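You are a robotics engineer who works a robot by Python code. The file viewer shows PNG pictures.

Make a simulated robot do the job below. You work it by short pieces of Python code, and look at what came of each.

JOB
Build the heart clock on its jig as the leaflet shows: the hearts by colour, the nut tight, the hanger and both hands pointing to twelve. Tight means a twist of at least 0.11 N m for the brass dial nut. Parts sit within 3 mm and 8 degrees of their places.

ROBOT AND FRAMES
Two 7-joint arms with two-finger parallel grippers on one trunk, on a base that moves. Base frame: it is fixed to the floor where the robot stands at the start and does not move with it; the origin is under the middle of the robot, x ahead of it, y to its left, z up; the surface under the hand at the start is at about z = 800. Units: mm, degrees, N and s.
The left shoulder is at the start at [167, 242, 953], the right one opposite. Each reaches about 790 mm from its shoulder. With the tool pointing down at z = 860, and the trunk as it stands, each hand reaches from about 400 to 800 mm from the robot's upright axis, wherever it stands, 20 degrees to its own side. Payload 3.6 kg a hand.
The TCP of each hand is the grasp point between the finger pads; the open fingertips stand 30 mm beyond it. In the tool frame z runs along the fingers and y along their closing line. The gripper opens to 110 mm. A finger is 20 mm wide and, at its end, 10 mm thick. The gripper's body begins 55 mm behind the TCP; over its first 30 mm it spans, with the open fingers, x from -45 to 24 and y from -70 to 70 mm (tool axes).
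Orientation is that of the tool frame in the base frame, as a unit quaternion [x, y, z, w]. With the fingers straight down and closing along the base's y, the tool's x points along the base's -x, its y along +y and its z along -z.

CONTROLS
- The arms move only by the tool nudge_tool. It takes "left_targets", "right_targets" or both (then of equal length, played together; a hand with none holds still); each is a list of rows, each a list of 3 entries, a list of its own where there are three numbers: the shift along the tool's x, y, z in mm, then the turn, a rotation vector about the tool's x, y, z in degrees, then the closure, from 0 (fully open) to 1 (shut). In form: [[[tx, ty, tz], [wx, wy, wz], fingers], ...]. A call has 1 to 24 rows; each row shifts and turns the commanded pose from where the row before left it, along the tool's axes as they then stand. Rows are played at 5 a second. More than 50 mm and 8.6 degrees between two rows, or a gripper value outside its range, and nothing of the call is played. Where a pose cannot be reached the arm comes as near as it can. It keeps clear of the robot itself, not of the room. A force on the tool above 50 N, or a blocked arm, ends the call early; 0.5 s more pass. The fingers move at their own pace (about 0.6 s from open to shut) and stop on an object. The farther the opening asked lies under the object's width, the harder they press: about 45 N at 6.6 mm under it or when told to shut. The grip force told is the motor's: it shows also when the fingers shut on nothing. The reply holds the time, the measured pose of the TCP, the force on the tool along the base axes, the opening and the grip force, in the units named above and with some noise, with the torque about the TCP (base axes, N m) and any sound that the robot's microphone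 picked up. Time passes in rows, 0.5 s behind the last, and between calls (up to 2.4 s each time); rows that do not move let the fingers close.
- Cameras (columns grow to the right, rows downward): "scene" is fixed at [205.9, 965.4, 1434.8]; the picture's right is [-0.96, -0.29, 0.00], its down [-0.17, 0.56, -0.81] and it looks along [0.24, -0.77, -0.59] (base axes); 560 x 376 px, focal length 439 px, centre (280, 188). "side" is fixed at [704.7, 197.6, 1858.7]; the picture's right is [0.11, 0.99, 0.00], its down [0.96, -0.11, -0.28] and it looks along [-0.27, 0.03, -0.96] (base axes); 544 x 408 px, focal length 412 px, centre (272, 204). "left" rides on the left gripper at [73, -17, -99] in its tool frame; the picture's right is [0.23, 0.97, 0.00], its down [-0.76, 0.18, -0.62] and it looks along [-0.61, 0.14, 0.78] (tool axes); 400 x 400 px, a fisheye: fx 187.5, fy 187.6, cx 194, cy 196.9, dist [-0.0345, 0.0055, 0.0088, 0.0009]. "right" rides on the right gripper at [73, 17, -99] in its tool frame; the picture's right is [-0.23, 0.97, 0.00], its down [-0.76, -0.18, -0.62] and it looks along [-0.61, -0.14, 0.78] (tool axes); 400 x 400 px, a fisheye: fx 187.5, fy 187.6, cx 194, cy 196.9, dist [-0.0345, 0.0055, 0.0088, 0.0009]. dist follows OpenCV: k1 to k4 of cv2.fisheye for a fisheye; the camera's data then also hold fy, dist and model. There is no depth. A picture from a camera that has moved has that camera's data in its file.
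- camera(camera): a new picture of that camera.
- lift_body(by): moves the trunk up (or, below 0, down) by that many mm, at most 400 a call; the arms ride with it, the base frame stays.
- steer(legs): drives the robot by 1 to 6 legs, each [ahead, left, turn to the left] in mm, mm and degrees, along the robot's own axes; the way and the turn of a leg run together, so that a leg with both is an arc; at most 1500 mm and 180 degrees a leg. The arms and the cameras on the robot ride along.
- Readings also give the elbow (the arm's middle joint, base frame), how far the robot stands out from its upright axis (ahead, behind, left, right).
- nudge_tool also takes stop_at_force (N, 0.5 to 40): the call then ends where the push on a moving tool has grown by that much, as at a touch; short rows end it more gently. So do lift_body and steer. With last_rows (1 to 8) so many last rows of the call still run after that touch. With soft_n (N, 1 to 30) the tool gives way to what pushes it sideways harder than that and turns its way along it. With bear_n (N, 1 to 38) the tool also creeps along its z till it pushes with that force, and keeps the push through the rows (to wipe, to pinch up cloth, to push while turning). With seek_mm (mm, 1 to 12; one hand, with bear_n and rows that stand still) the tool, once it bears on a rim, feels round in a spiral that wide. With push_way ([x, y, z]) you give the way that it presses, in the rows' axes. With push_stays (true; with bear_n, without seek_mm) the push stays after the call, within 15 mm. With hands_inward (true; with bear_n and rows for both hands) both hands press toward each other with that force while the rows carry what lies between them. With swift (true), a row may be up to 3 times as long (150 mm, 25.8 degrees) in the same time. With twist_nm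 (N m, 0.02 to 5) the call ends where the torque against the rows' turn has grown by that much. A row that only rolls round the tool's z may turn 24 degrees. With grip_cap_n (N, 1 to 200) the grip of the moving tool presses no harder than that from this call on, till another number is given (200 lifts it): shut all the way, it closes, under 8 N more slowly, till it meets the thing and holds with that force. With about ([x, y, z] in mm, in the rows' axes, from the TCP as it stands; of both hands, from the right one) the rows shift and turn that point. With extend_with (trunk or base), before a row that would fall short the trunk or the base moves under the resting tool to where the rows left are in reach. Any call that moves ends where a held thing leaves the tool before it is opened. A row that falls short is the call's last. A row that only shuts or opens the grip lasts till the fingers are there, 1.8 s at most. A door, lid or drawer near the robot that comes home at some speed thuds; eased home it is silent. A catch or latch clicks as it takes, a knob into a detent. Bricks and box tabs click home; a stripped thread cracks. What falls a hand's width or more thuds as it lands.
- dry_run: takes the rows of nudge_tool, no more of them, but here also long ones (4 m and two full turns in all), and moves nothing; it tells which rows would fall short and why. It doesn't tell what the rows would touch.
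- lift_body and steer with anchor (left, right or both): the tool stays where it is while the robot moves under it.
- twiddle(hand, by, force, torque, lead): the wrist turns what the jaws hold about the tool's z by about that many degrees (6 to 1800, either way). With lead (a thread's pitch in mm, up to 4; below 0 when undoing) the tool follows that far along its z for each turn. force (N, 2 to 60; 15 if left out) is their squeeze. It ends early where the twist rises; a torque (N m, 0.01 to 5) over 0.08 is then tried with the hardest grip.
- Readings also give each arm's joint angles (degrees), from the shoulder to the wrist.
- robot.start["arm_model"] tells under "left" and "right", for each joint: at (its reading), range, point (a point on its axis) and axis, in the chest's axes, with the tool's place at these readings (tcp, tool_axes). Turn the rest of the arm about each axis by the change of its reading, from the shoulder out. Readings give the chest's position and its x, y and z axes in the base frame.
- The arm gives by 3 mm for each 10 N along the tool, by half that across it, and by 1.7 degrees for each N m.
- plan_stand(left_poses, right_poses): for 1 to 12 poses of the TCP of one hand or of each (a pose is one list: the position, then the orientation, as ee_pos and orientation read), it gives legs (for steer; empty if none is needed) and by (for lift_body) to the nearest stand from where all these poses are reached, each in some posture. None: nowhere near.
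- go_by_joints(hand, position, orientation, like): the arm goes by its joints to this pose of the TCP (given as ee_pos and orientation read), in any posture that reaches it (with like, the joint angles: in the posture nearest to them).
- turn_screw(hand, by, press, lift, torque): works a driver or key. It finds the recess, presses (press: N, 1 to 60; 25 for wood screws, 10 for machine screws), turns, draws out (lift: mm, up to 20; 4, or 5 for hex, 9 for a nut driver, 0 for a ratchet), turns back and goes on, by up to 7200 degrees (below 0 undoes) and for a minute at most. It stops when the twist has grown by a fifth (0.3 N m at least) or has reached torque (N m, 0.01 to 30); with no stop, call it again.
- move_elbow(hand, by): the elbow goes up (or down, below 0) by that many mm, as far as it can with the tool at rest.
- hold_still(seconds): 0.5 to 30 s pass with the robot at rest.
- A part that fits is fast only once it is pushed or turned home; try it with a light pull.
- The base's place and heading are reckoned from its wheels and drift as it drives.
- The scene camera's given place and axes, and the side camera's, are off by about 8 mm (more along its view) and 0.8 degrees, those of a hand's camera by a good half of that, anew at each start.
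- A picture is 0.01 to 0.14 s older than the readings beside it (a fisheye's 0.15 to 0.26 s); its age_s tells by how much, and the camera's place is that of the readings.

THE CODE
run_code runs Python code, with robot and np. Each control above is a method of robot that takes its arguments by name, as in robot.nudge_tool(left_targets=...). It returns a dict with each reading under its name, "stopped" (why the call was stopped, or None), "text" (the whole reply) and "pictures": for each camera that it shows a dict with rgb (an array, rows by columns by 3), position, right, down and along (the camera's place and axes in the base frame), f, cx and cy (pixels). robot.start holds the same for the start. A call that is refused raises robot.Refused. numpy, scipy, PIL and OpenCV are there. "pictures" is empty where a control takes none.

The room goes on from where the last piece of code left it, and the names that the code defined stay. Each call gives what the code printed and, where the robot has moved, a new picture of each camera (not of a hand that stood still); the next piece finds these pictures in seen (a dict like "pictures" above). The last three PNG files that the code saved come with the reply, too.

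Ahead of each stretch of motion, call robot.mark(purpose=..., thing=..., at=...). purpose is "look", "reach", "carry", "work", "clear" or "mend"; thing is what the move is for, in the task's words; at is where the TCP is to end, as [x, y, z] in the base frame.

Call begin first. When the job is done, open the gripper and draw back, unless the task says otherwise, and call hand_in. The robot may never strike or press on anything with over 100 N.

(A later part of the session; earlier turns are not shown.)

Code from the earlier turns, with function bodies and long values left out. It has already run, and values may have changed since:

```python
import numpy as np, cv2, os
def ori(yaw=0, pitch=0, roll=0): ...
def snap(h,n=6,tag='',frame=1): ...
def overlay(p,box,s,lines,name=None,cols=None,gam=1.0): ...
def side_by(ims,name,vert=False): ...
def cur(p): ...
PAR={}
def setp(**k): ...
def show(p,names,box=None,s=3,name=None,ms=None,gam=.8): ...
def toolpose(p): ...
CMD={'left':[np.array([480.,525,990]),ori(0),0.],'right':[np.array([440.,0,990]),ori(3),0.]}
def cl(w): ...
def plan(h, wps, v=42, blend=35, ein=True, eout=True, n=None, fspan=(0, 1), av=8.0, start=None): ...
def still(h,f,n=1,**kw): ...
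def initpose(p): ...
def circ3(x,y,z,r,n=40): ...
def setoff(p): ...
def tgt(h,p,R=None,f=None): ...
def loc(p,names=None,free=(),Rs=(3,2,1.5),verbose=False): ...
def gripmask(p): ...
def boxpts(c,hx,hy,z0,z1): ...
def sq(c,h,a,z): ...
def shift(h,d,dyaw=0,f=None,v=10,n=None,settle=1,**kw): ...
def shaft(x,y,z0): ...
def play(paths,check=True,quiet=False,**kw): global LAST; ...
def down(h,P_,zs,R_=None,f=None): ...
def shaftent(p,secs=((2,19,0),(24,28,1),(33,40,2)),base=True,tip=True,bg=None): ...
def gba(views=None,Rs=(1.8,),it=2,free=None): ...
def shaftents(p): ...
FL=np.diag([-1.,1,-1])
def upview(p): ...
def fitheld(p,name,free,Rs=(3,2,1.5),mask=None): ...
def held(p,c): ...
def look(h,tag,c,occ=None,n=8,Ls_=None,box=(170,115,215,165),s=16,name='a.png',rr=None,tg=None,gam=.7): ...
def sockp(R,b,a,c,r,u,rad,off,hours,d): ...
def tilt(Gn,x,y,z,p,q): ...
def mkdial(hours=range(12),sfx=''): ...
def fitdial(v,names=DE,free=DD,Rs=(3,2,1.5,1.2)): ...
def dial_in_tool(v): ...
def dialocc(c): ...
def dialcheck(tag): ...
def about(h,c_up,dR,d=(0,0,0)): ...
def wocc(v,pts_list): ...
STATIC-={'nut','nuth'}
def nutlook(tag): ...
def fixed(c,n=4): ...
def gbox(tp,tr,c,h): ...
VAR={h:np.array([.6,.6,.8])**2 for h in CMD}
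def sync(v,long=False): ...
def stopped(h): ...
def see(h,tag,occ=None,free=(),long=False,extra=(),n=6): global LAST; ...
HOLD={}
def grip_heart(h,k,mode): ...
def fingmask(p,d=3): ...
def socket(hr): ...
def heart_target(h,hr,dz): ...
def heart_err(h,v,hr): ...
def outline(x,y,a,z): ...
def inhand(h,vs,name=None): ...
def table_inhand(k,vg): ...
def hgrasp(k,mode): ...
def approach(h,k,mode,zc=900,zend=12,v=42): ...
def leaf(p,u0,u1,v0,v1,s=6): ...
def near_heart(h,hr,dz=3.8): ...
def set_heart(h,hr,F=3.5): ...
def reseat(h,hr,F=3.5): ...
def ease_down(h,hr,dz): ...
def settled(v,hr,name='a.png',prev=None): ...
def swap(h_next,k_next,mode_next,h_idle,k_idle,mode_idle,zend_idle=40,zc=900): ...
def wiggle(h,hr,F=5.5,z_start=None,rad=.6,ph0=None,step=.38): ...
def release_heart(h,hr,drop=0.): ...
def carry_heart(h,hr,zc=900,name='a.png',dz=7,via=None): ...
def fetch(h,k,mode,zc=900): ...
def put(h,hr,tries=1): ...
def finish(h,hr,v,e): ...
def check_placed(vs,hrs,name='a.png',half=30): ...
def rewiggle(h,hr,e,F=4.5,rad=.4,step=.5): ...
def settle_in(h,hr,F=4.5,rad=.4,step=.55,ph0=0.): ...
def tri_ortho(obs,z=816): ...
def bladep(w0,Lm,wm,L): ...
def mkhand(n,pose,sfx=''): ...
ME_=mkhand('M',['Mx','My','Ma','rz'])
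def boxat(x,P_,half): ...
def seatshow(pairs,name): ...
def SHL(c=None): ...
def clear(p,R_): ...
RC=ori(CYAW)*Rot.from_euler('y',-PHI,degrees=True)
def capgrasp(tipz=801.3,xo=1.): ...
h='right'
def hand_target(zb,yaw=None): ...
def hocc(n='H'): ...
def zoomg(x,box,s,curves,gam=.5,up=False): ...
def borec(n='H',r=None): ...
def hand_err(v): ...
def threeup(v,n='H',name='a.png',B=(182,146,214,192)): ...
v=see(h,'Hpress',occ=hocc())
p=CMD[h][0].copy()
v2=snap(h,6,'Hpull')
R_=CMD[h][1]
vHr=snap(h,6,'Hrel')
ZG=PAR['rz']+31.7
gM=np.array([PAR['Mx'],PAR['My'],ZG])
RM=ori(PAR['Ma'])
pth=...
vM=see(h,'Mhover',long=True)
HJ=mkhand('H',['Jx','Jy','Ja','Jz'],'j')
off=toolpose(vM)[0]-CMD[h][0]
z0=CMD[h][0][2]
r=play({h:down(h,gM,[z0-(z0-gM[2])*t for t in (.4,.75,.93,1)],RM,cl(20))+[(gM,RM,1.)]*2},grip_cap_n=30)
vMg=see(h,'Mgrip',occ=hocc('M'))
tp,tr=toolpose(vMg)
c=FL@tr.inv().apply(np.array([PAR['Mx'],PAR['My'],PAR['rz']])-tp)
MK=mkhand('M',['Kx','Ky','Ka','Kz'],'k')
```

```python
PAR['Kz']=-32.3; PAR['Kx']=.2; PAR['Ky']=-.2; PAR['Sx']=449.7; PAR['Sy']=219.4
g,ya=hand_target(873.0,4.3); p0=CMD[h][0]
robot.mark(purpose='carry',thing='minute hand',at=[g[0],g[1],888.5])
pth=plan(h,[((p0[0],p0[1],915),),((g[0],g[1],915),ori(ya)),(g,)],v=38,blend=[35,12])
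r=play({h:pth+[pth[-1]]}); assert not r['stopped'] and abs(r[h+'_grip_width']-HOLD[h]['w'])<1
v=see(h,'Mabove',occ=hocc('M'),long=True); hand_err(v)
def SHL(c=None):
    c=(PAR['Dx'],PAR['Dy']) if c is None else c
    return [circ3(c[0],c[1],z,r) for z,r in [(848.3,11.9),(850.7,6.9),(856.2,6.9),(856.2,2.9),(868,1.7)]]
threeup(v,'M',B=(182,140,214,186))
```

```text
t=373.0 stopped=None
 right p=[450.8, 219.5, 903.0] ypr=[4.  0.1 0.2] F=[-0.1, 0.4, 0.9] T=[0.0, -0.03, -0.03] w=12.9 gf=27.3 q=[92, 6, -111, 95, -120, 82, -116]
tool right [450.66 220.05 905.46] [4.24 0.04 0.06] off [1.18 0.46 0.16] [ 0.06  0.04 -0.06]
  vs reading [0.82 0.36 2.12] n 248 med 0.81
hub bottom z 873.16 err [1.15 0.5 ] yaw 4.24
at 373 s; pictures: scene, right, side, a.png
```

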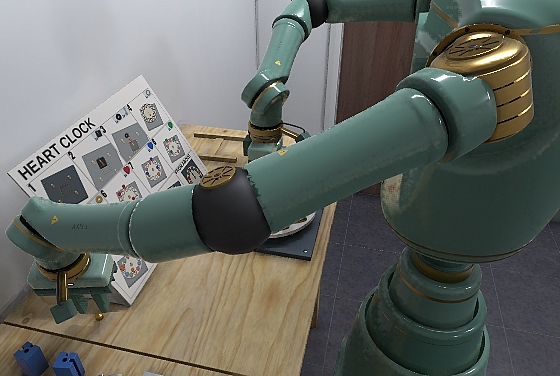

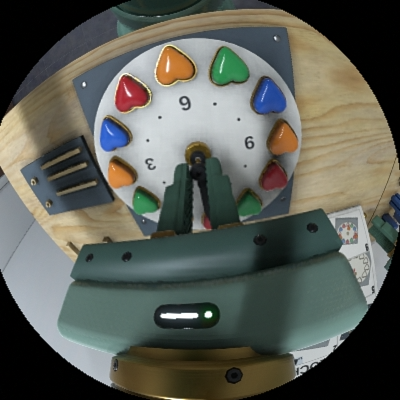

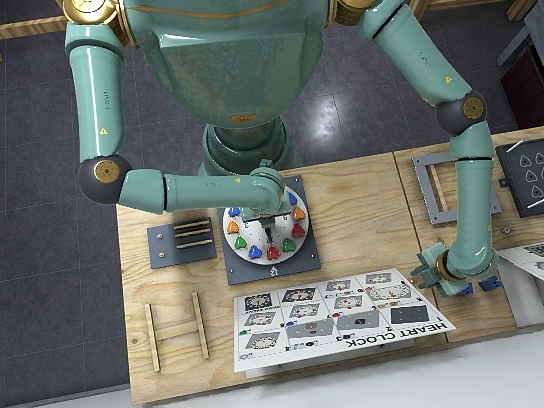

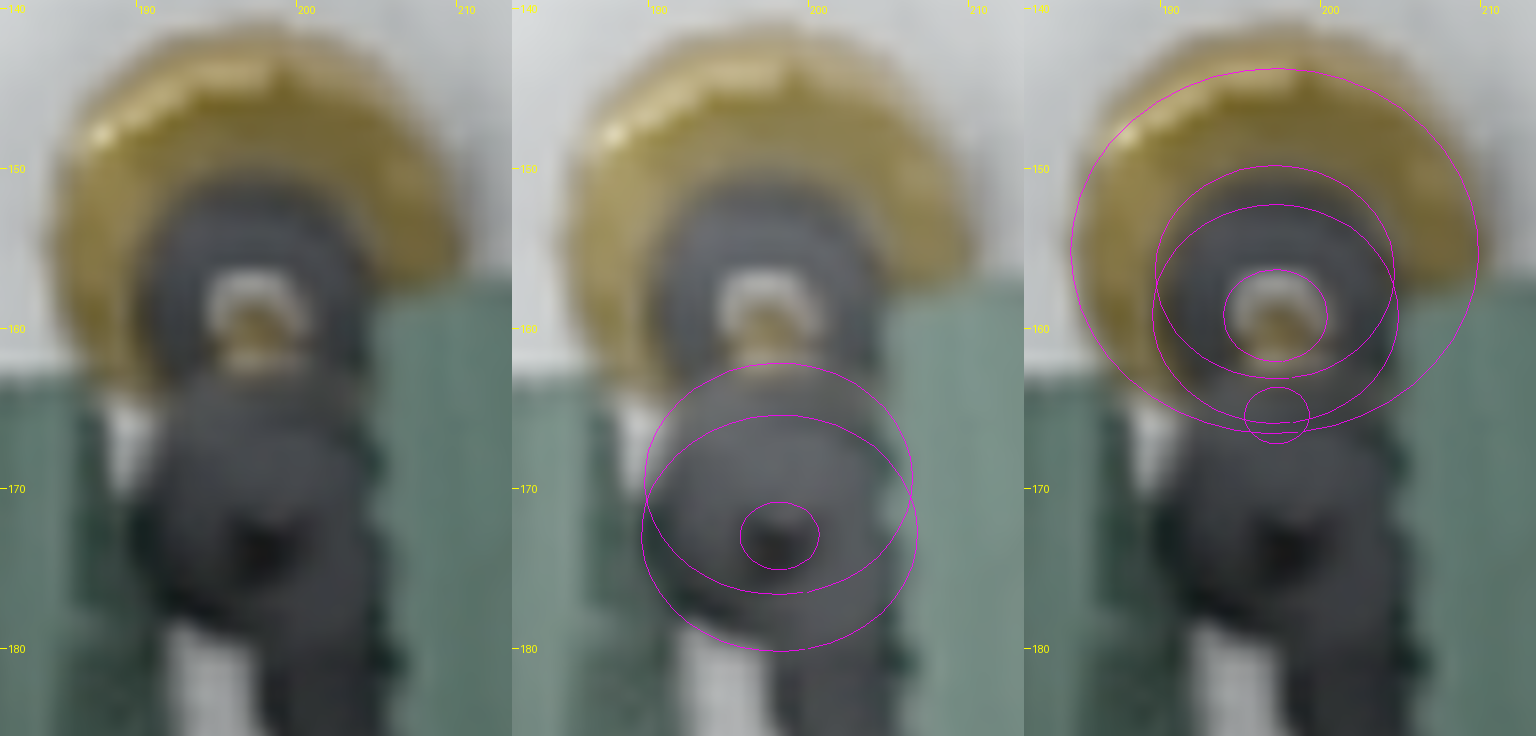

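```python
PAR['Sy']=219.55; PAR['Sx']=449.75
off=toolpose(v)[0]-CMD[h][0]; print(off); CMD[h][0]=CMD[h][0]+off*.5
g,ya=hand_target(857,4.3)
zs=np.array([871.5,870.2,869.2,868.3,867.4,866.5,865.5,864.3,862.8,861,859.5,858.5])-PAR['Kz']
r=play({h:down(h,g,zs,ori(ya))},stop_at_force=3.5)
if r['stopped']: stopped(h)
v=see(h,'Mpin',occ=hocc('M')); hand_err(v); threeup(v,'M')
```

```text
[1.10781222 0.43629103 0.14489008]
t=375.8 stopped=None
 right p=[450.3, 219.9, 890.0] ypr=[4.  0.1 0.2] F=[-1.3, 0.2, 0.1] T=[0.03, 0.04, 0.02] w=12.9 gf=27.5 q=[91, 5, -112, 94, -120, 80, -115]
tool right [450.83 219.47 891.48] [4.24 0.02 0.14] off [ 1.29 -0.27  0.68] [ 0.14  0.03 -0.06]
  vs reading [0.72 0.58 1.13] n 234 med 0.85
hub bottom z 859.18 err [ 1.28 -0.19] yaw 4.24
at 376 s; pictures: scene, right, side, a.png
```

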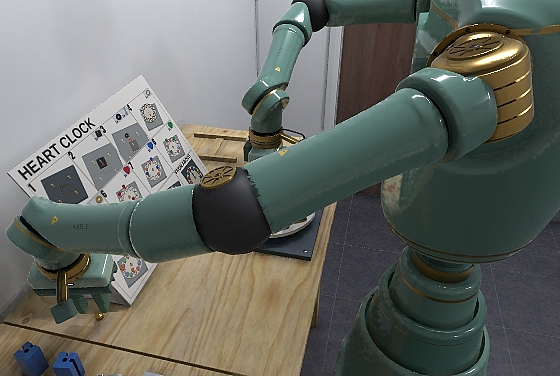

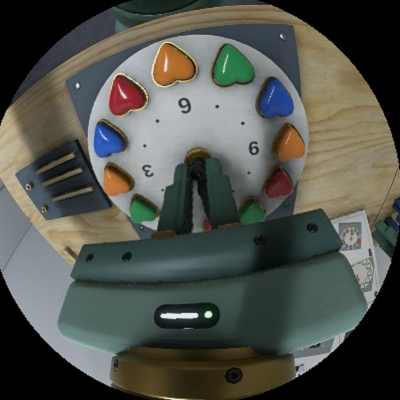

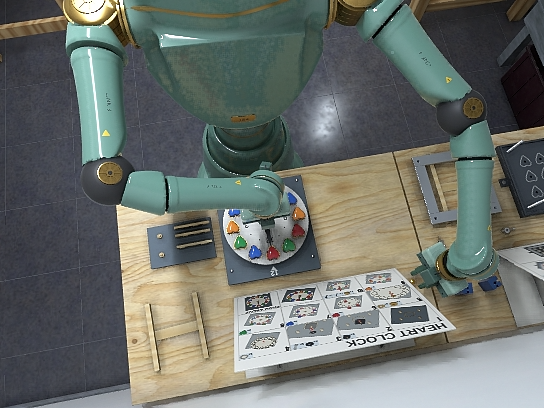

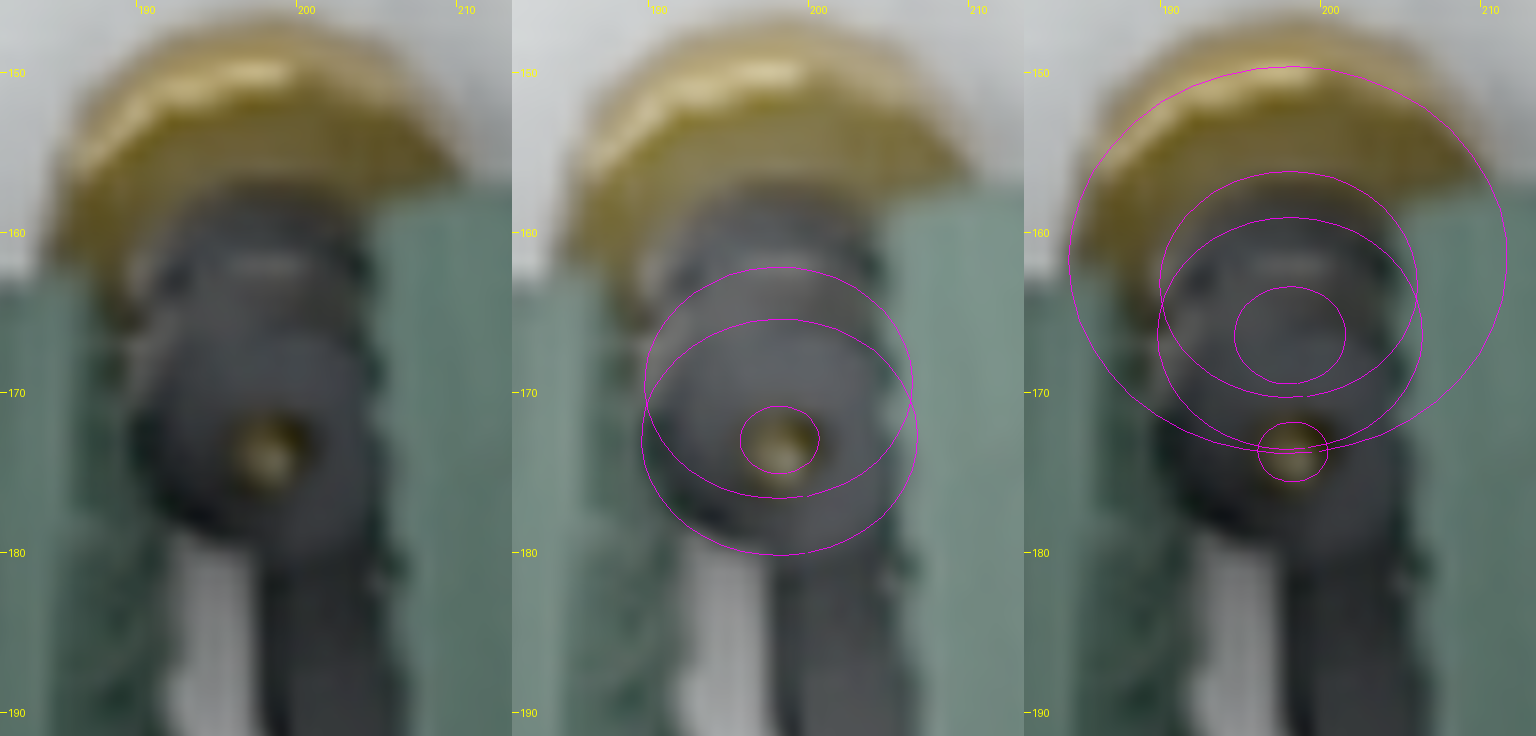

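```python
g,ya=hand_target(856.3,4.3); robot.mark(purpose='work',thing='minute hand',at=list(g))
p=CMD[h][0]+[-.6,0,0]
r=play({h:[(p,CMD[h][1],1.)]*6},check=False,bear_n=12)
print([l for l in r['text'].split('\n') if 'mean' in l or 'heard' in l])
stopped(h)
v=see(h,'Mpress',occ=hocc('M')); hand_err(v); threeup(v,'M')
```

```text
t=377.2 stopped=None
 right p=[449.9, 220.1, 888.1] ypr=[ 4.  -0.2  0.2] F=[0.5, -1.1, 11.9] T=[-0.1, 0.02, 0.01] w=12.9 gf=27.5 q=[91, 5, -112, 94, -121, 80, -115]
   ['heard: snap']
['left_mean force: [0.13, -0.06, 0.19]', 'right_mean force: [-0.03, -1.48, 11.82]', 'heard: snap']
tool right [450.26 219.41 889.17] [ 4.21 -0.24  0.13] off [ 1.   -0.26  4.64] [ 0.11 -0.24 -0.07]
  vs reading [0.31 0.43 0.75] n 240 med 0.81
hub bottom z 856.87 err [ 0.85 -0.24] yaw 4.21
at 377 s; pictures: scene, side, a.png
```

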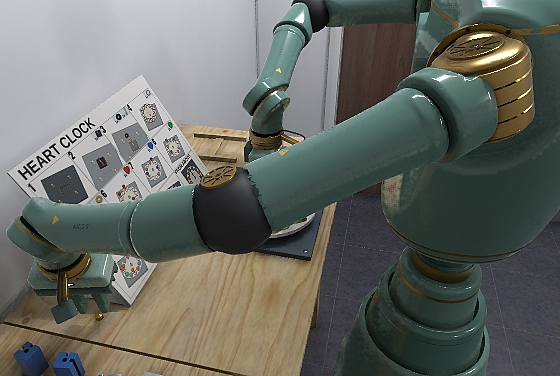

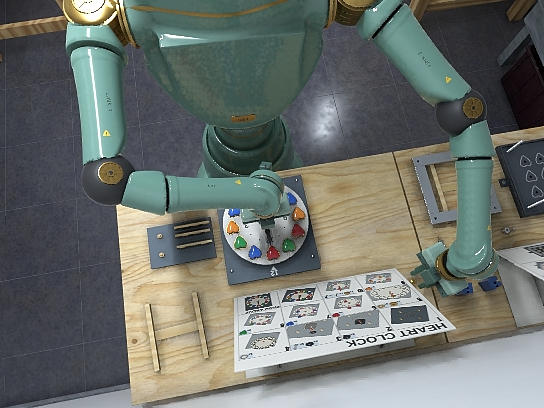

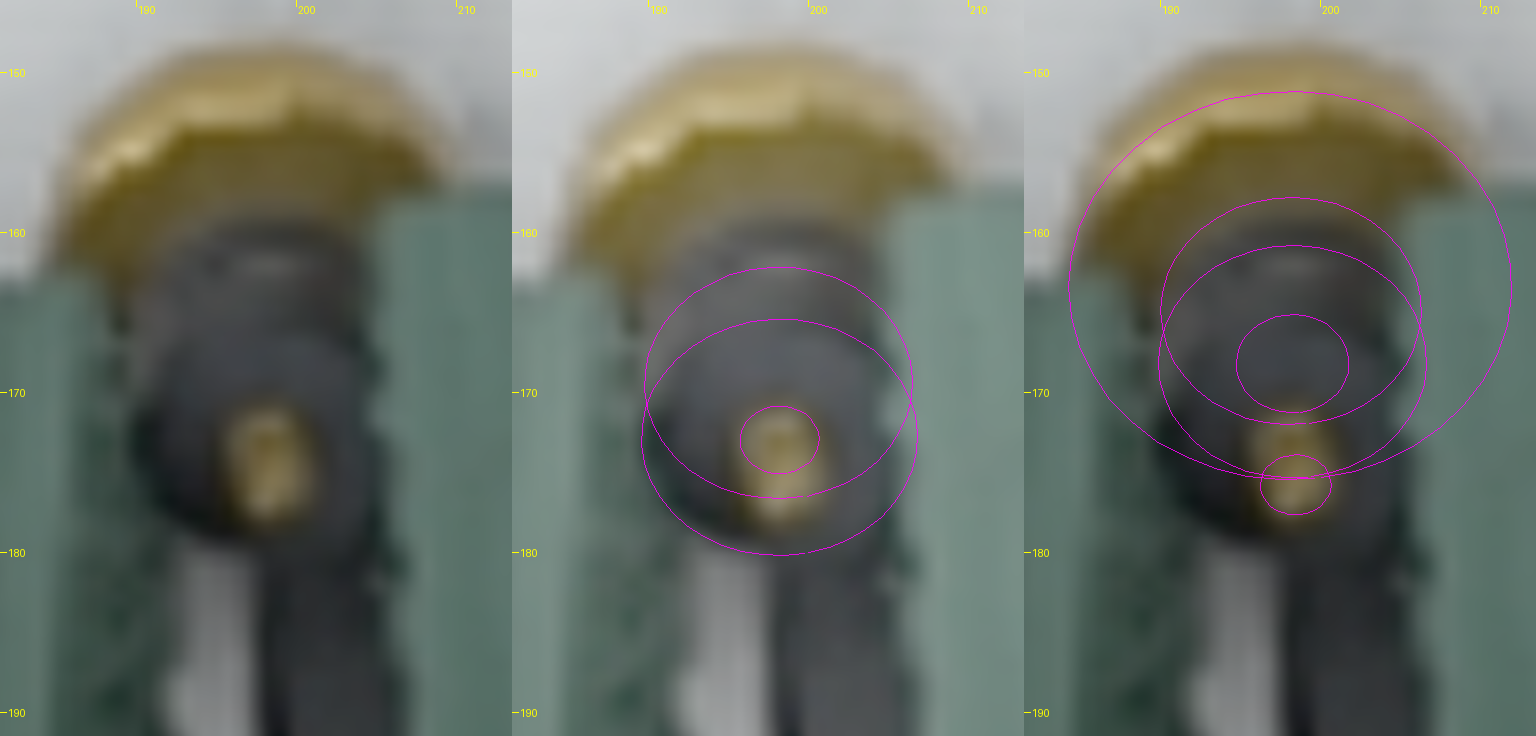

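```python
tp=toolpose(v)[0]; CMD[h][0]=np.r_[CMD[h][0][:2],tp[2]-3.6]; p=np.r_[CMD[h][0][:2],tp[2]]
robot.mark(purpose='work',thing='minute hand',at=list(p+[0,0,1]))
R_=CMD[h][1]
r=play({h:[(p+[0,0,-1.5],R_,1.),(p+[0,0,.3],R_,1.)]+[(p+[0,0,1.2],R_,1.)]*4},check=False)
print([l for l in r['text'].split('\n') if 'right_mean' in l or 'heard' in l])
v2=snap(h,6,'Mpull'); v2['occ']=hocc('M'); loc(v2); v2['off']=True; hand_err(v2)
side_by([zoomg(v,(182,146,214,192),16,[],.6),zoomg(v2,(182,146,214,192),16,[],.6)],'a.png')
```

```text
t=378.5 stopped=None
 right p=[450.4, 220.2, 888.1] ypr=[ 4.  -0.1  0.2] F=[-0.2, -0.3, -1.5] T=[-0.01, -0.01, 0.0] w=12.9 gf=27.3 q=[91, 5, -112, 94, -120, 80, -115]
['right_mean force: [-0.44, 0.09, -1.97]']
tool right [450.68 219.53 889.3 ] [ 4.26 -0.1   0.13] off [ 0.85 -0.   -1.07] [ 0.07 -0.04 -0.  ]
  vs reading [0.04 0.29 0.61] n 245 med 0.89
hub bottom z 857.00 err [ 1.19 -0.13] yaw 4.26
at 379 s; pictures: scene, side, a.png
```

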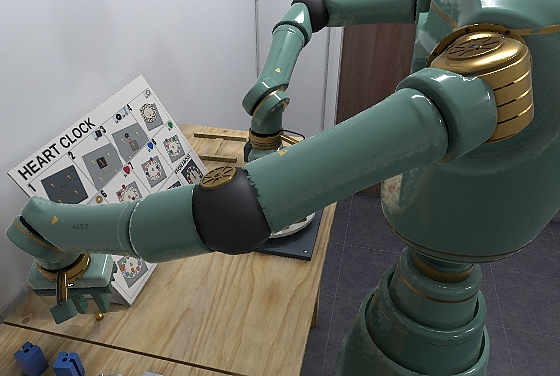

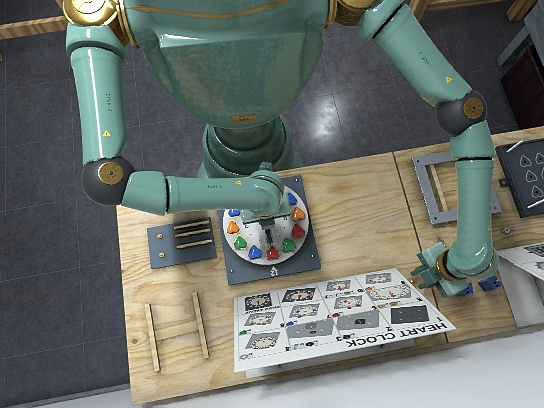

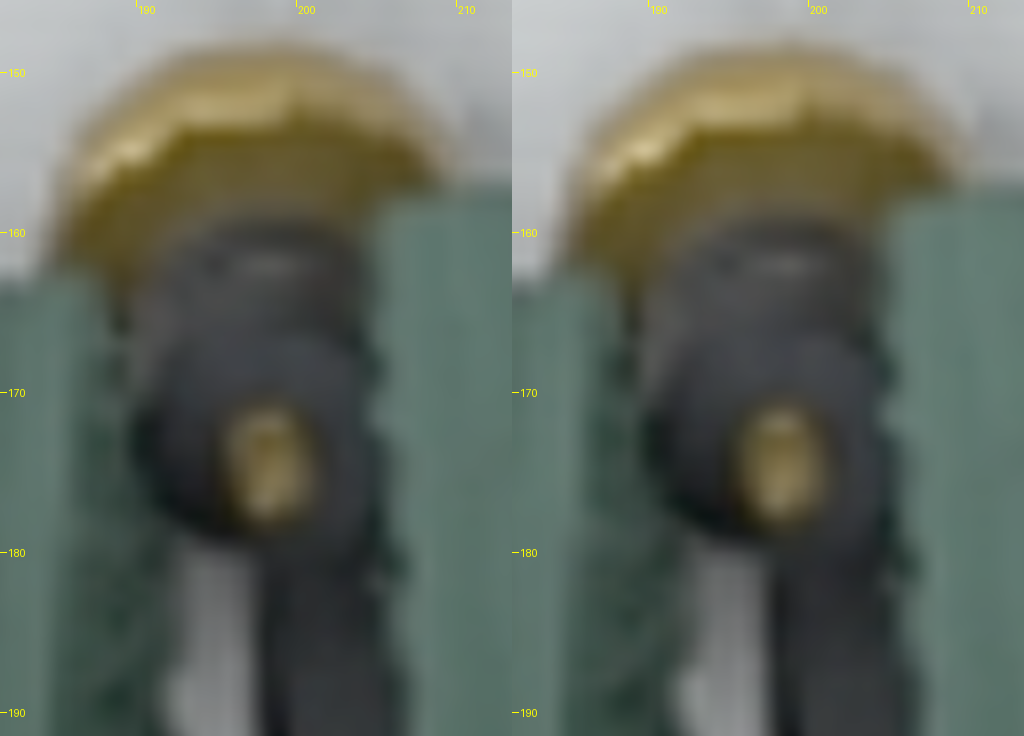

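```python
robot.mark(purpose='clear',thing='minute hand',at=[430,20,935])
r=play({h:[(p+[0,0,.7],R_,cl(14.3)),(p+[0,0,.7],R_,cl(22))]},check=False,quiet=True)
vMr=snap(h,6,'Mrel'); loc(vMr); vMr['off']=True
pth=plan(h,[((p[0],p[1],p[2]+14),),((p[0],p[1],922),R_,cl(28)),((430,20,935),R_,cl(60))],v=40,blend=[0,11])
r=play({h:pth}); assert not r['stopped']
vR=see(h,'rest',long=True)
setp(Lx=(450.3,1),Ly=(219.4,1),La=(4.3,3),Lz=(856.8,.4)); MJ=mkhand('M',['Lx','Ly','La','Lz'],'j')
vC=snap('left',10,'caphover2'); initpose(vC); vC['off']=True
side_by([show(vMr,MJ,(165,140,250,235),7,gam=.7),show(vR,MJ+HJ[2:],boxat(vR,(475,222,858),36),9,gam=.7)],'a.png')
overlay(cur(vC),(186,141,212,169),24,[circ3(646.2,573.3,799.4,6.3),circ3(646.2,573.3,806,6.3),circ3(646.2,573.3,809.5,3)],'b.png',gam=.8)
print(toolpose(vC)[0],CMD['left'][0])
```

```text
tool right [450.57 219.58 888.97] [ 4.25 -0.04  0.08] off [ 0.75  0.05 -0.9 ] [ 0.02  0.02 -0.01]
  vs reading [-0.01  0.4   0.82] n 242 med 0.88
t=381.6 stopped=None
 right p=[430.5, 18.6, 933.6] ypr=[ 4.1 -0.1 -0. ] F=[-0.3, 0.0, -0.7] T=[0.01, 0.02, 0.02] w=60.2 gf=0.1 q=[103, 42, -120, 124, -122, 78, -123]
tool right [430.69  18.99 934.32] [ 4.24 -0.18  0.1 ] off [ 0.69 -1.01 -0.68] [ 0.05 -0.12 -0.02]
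  vs reading [0.54 0.75 0.93] n 161 med 1.01
[640.49354495 584.03401404 861.02941745] [638.59458161 583.73509399 862.31956111]
at 382 s; pictures: scene, right, side, a.png, b.png
```

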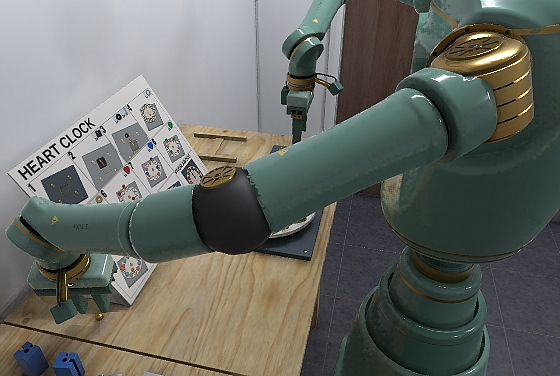

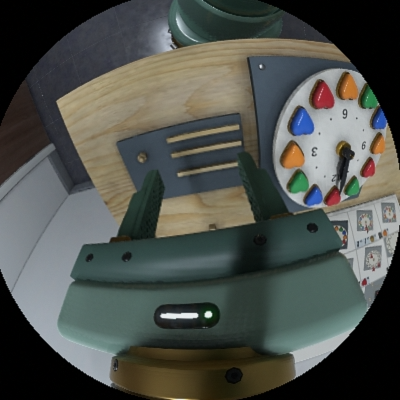

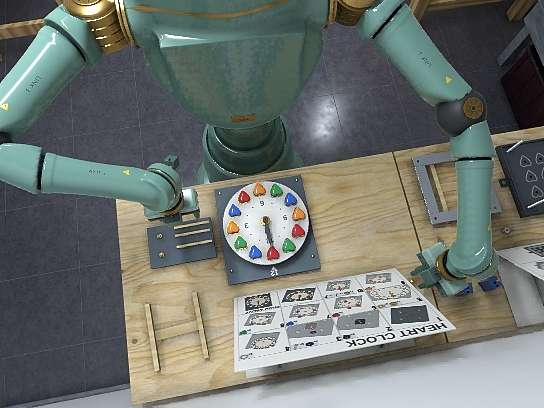

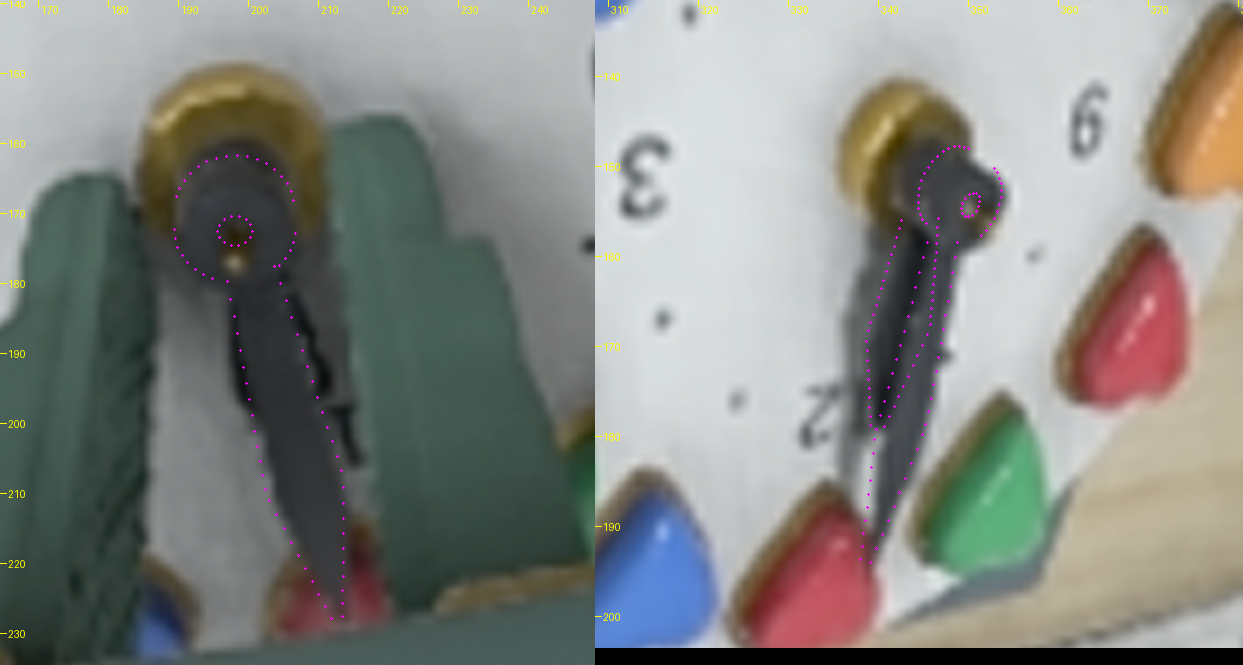

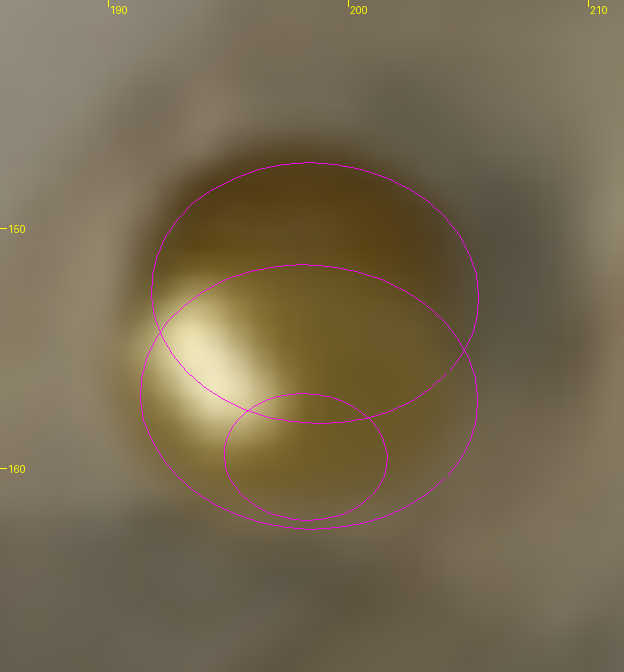

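```python
h='left'; CAP=np.array([645.3,573.4])
off=toolpose(vC)[0]-CMD[h][0]; CMD[h][0]=CMD[h][0]+off*.5
g=capgrasp(801.0,1.); robot.mark(purpose='reach',thing='brass cap',at=list(g))
p0=CMD[h][0]
rows=[(p0+(g-p0)*[a,a,b],RC,cl(22.5)) for a,b in ((.25,.17),(.5,.34),(.75,.51),(.95,.68),(1,.82),(1,.91))]+[(g+[0,0,dz],RC,cl(22)) for dz in (1.3,.2,-.8,-1.8,-2.8)]
r=play({h:rows},stop_at_force=2.5)
vC2=snap('left',8,'caplow'); initpose(vC2); vC2['off']=True; print(toolpose(vC2)[0],CMD[h][0],g)
def capc(c,z0): return [circ3(c[0],c[1],z0,6.4),circ3(c[0],c[1],z0+6.5,6.4),circ3(c[0],c[1],z0+10,3)]
overlay(cur(vC2),(165,140,235,200),12,capc(CAP,799.2),'a.png',gam=.7)
```

```text
t=384.5 stopped=stopped in row 11 (left hand): the force on the tool changed by as much as was asked; the commanded pose now lies on the row's line, as far along as the tool got
 left p=[643.9, 577.8, 830.7] ypr=[-70.2 -11.8  -0.1] F=[-0.6, -0.5, 1.2] T=[-0.01, 0.0, 0.02] w=22.7 gf=0.0 q=[73, 37, -86, 40, 120, -76, -50]
[644.09236806 578.31328074 831.24210363] [643.39458161 578.63509399 830.7       ] [643.39458161 578.63509399 832.01956111]
at 384 s; pictures: scene, left, side, a.png
```

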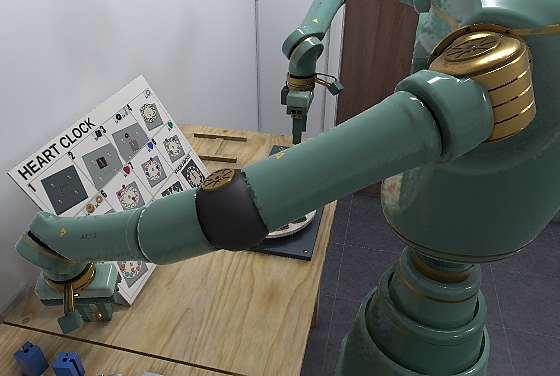

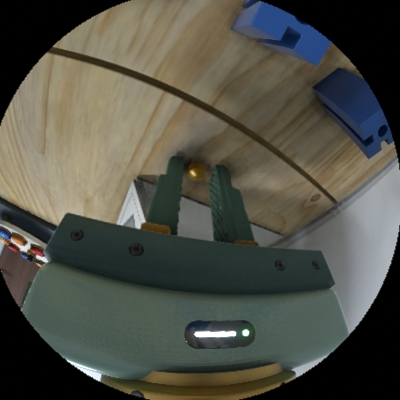

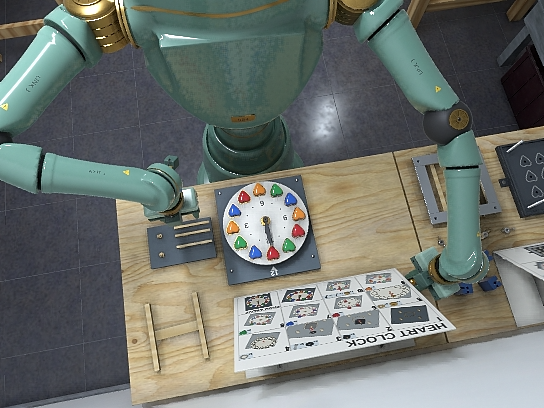

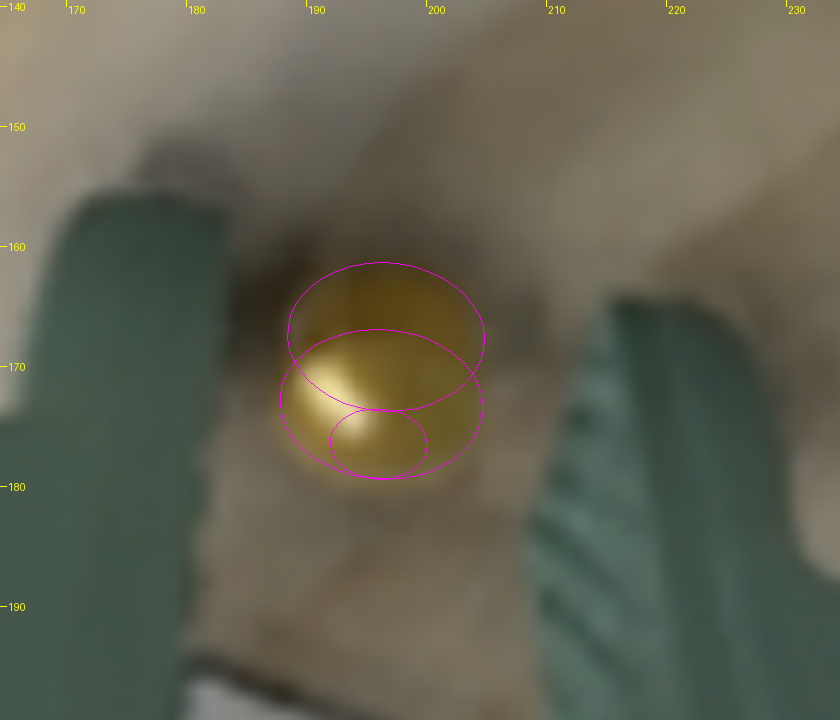

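```python
CMD[h][0]=toolpose(vC2)[0]*[.5,.5,1]+CMD[h][0]*[.5,.5,0]; VAR[h]=np.array([.6,.6,.6])**2
p=CMD[h][0]+[-.3,0,.6]
r=play({h:[(p,RC,cl(19))]+[(p,RC,1.)]*2},grip_cap_n=25)
vCg=snap('left',8,'capgrip'); initpose(vCg); vCg['off']=True; tp,tr=toolpose(vCg); print(tp)
HOLD[h]=dict(k='C',w=r[h+'_grip_width'])
CH_=tr.inv().apply(np.r_[CAP,798.9]-tp); print('cap bottom in tool',CH_.round(2)); CH_[1]=0.2
AX=tr.inv().apply([0,0,1]); print(AX)
def capheld(v):
    tp,tr=toolpose(v); b=tp+tr.apply(CH_); return b
b=capheld(vCg)
overlay(cur(vCg),(165,140,235,200),12,capc(b,b[2]),'a.png',gam=.7)
```

```text
t=386.3 stopped=None
 left p=[641.9, 579.2, 831.1] ypr=[-70.2 -11.8  -0.1] F=[0.4, -0.1, 0.0] T=[0.0, 0.01, -0.01] w=11.9 gf=24.6 q=[72, 37, -86, 40, 119, -76, -50]
[642.95661515 579.31438063 831.92125043]
cap bottom in tool [ 0.54  0.23 33.62]
[-2.04890892e-01 -8.75049481e-04 -9.78784428e-01]
at 386 s; pictures: scene, left, side, a.png
```

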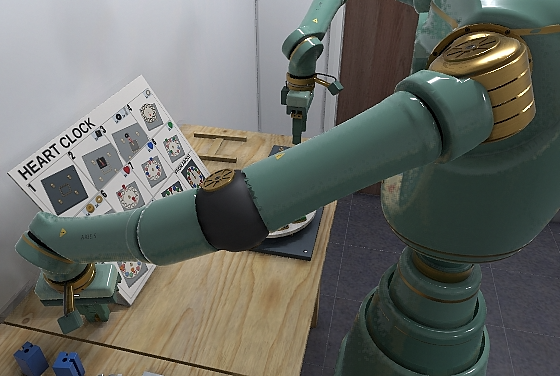

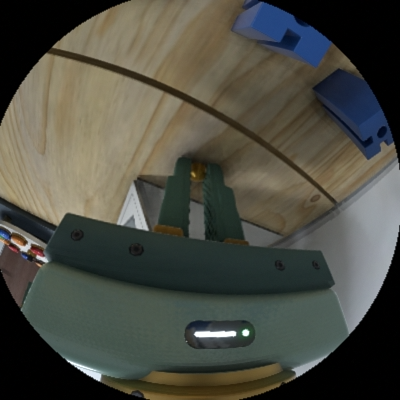

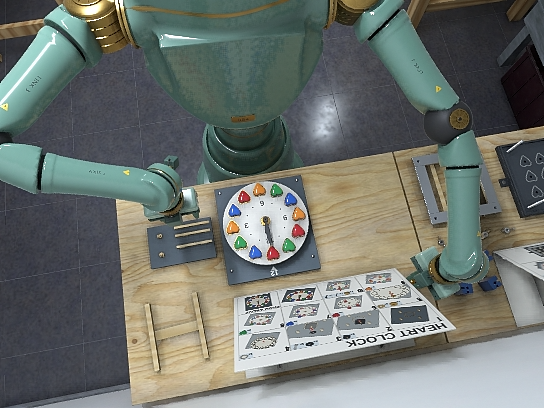

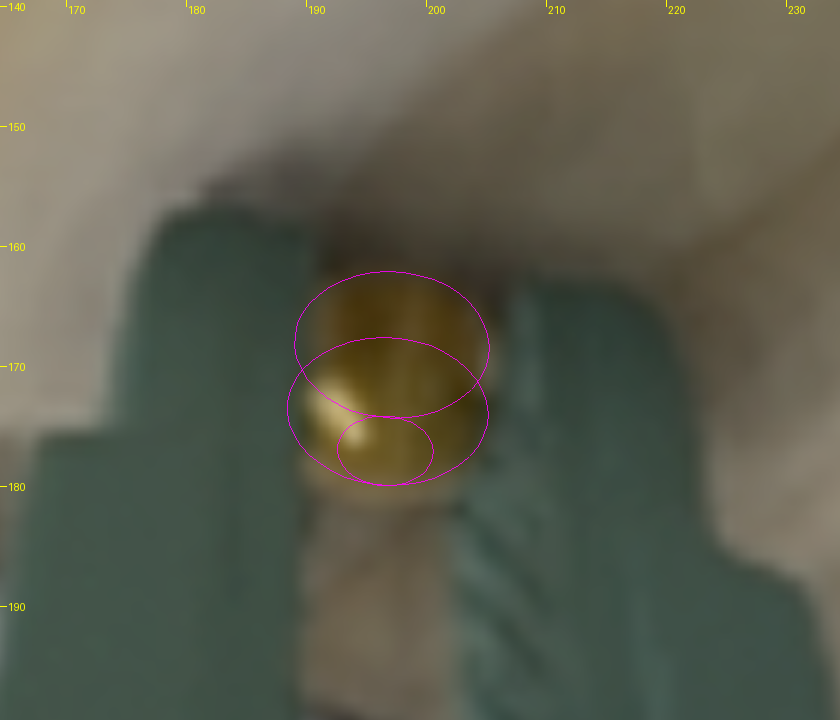

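```python
PAR['Sx']=450.2; PAR['Sy']=219.6
RC2=tr  # orientation at which the cap stands upright
RC2=RC
def cap_target(zb): return np.array([PAR['Sx'],PAR['Sy'],zb])-RC2.apply(CH_)
g=cap_target(872.5); p0=CMD[h][0]
pth=plan(h,[(p0+[-2,5,45],),((555,575,900),),((g[0],g[1],917),),(g,)],v=42,blend=[25,45,12])
print([min(clear(a[0],a[1])) for a in pth])
assert min(min(clear(a[0],a[1])) for a in pth)>9
robot.mark(purpose='carry',thing='brass cap',at=list(cap_target(862.5)))
r=play({h:pth+[pth[-1]]}); assert not r['stopped'] and abs(r[h+'_grip_width']-HOLD[h]['w'])<1
COCC=[np.vstack([circ3(0,0,z,10) for z in (20,35)])]
v=see(h,'capabove',occ=COCC,free=['Dx','Dy'],long=True)
def SHL2(): return [circ3(PAR['Sx'],PAR['Sy'],z,r) for z,r in [(848.3,11.9),(850.7,6.9),(862.4,6.9),(862.4,1.8),(867.3,1.7)]]
def cap_err(v,name='a.png',B=(180,135,216,188)):
    b=capheld(v); print('cap bottom z %.2f'%b[2],'err',(b[:2]-[PAR['Sx'],PAR['Sy']]).round(2))
    if name: side_by([zoomg(v,B,14,[],.7),zoomg(v,B,14,capc(b,b[2]),.7),zoomg(v,B,14,SHL2(),.7)],name)
    return b
cap_err(v)
vR2=snap('right',6,'capabove_r'); loc(vR2); vR2['off']=True
b=capheld(v); side_by([zoomg(vR2,boxat(vR2,(450,220,868),18),14,[],.7),zoomg(vR2,boxat(vR2,(450,220,868),18),14,capc(b,b[2])+SHL2(),.7)],'b.png')
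```

```text
[14.7, 24.6, 36.8, 49.5, 63.8, 77.2, 90.6, 104.0, 117.4, 130.8, 144.2, 156.0, 163.4, 159.6]
t=389.5 stopped=None
 left p=[448.6, 227.0, 906.9] ypr=[-70.  -11.9  -0. ] F=[0.0, -0.5, -0.2] T=[-0.02, -0.01, -0.02] w=11.9 gf=24.3 q=[81, 26, -99, 111, 91, -82, 43]
tool left [448.34 226.26 907.12] [-69.94 -11.99  -0.07] off [0.54 0.66 1.61] [-0.01  0.07  0.05]
  vs reading [-0.33 -0.88  0.12] n 151 med 0.94
Dx=450.85±0.17, Dy=218.74±0.17
cap bottom z 874.11 err [0.51 0.65]
tool right [430.91  18.9  934.32] [ 4.25 -0.18  0.08] off [ 0.83 -0.99 -0.57] [ 0.02 -0.09 -0.01]
  vs reading [0.66 0.57 0.88] n 156 med 1.13
at 390 s; pictures: scene, left, side, a.png, b.png
```

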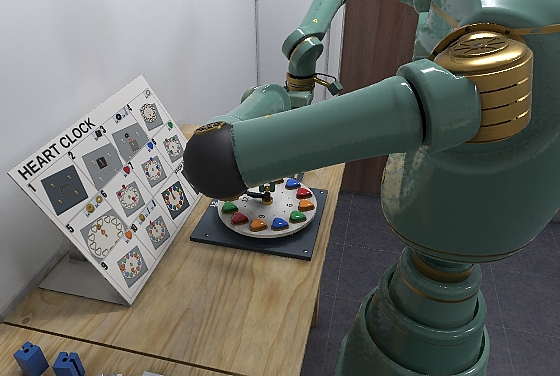

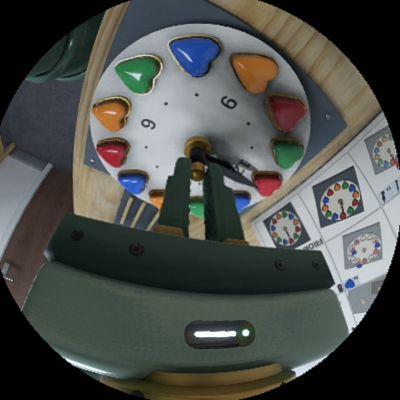

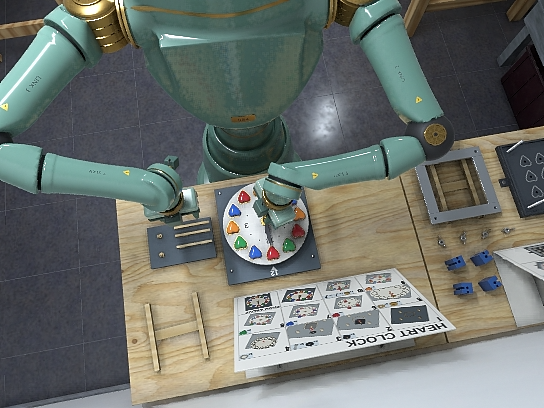

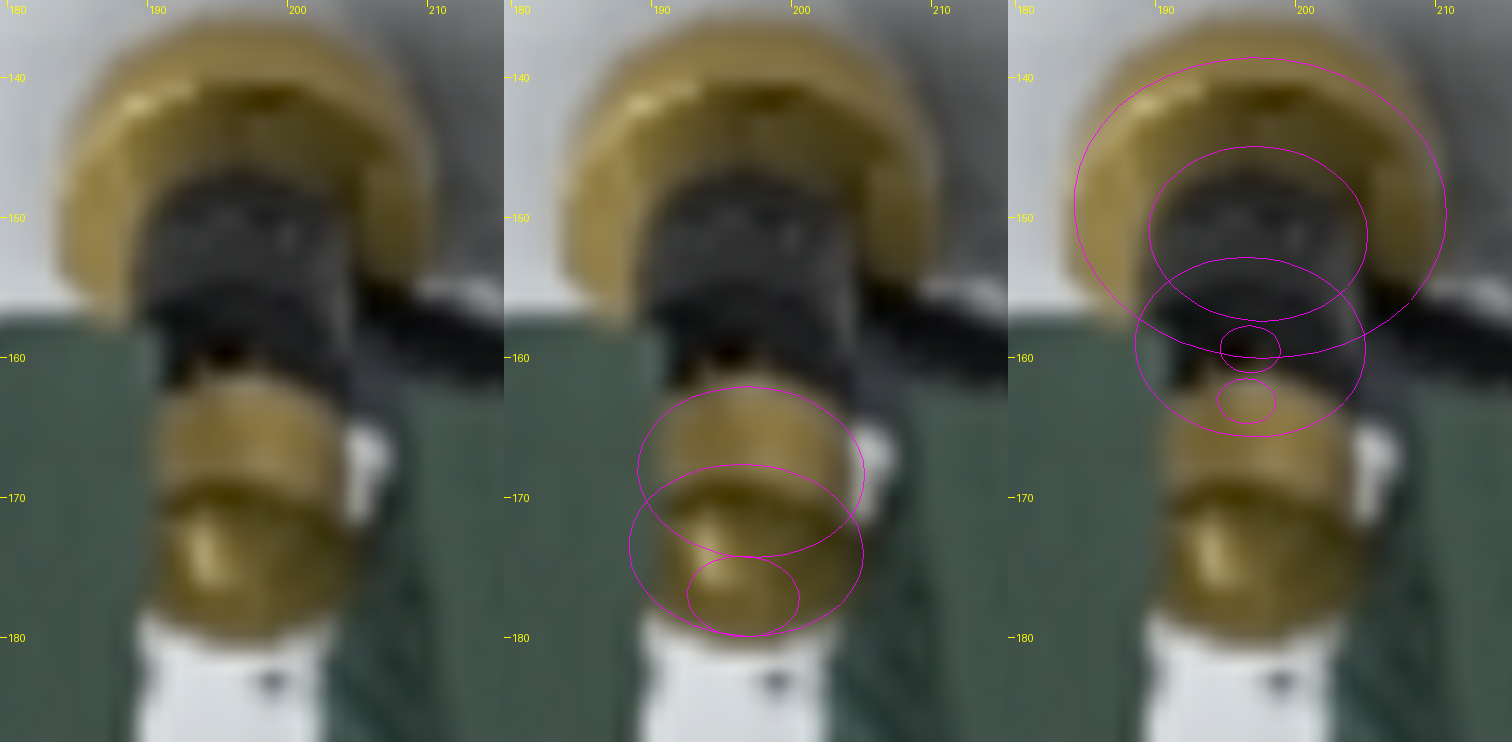

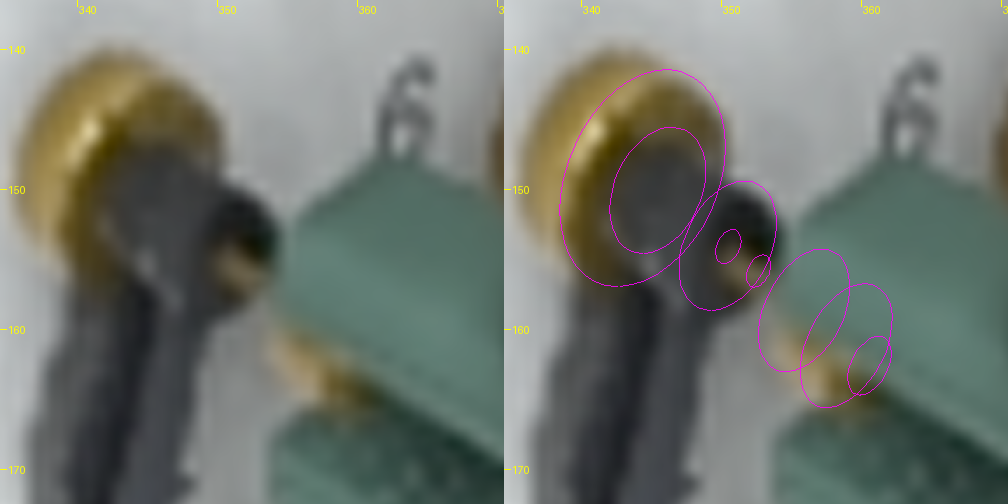

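```python
PAR['Sx']=449.85; PAR['Sy']=219.0; CH_=CH_+[.35,-.15,.3]
cap_err(v,None); off=toolpose(v)[0]-CMD[h][0]; print(off); CMD[h][0]=CMD[h][0]+off*.45
rows=[(cap_target(z),RC2,1.) for z in (872,870.3,869.2,868.3,867.4,866.5,865.6,864.7,863.8,863,862.2,861.4)]
r=play({h:rows},stop_at_force=3.5)
if r['stopped']: stopped(h)
v=see(h,'capon',occ=COCC); b=cap_err(v,B=(180,140,216,188))
```

```text
cap bottom z 873.75 err [0.62 1.46]
[0.41687157 0.50670305 1.24447875]
t=390.8 stopped=stopped in row 4 (left hand): the force on the tool changed by as much as was asked; the commanded pose now lies on the row's line, as far along as the tool got
 left p=[448.0, 225.8, 902.5] ypr=[-70.2 -11.8  -0.1] F=[-0.9, -0.6, 1.0] T=[-0.01, 0.02, -0.02] w=11.9 gf=24.9 q=[80, 25, -100, 111, 90, -82, 43]
tool left [448.   224.69 901.74] [-70.03 -11.98  -0.15] off [ 0.31 -0.1  -0.76] [-0.03  0.14 -0.06]
  vs reading [ 0.24 -0.98 -0.43] n 145 med 0.83
cap bottom z 868.37 err [ 0.22 -0.12]
at 391 s; pictures: scene, left, side, a.png
```

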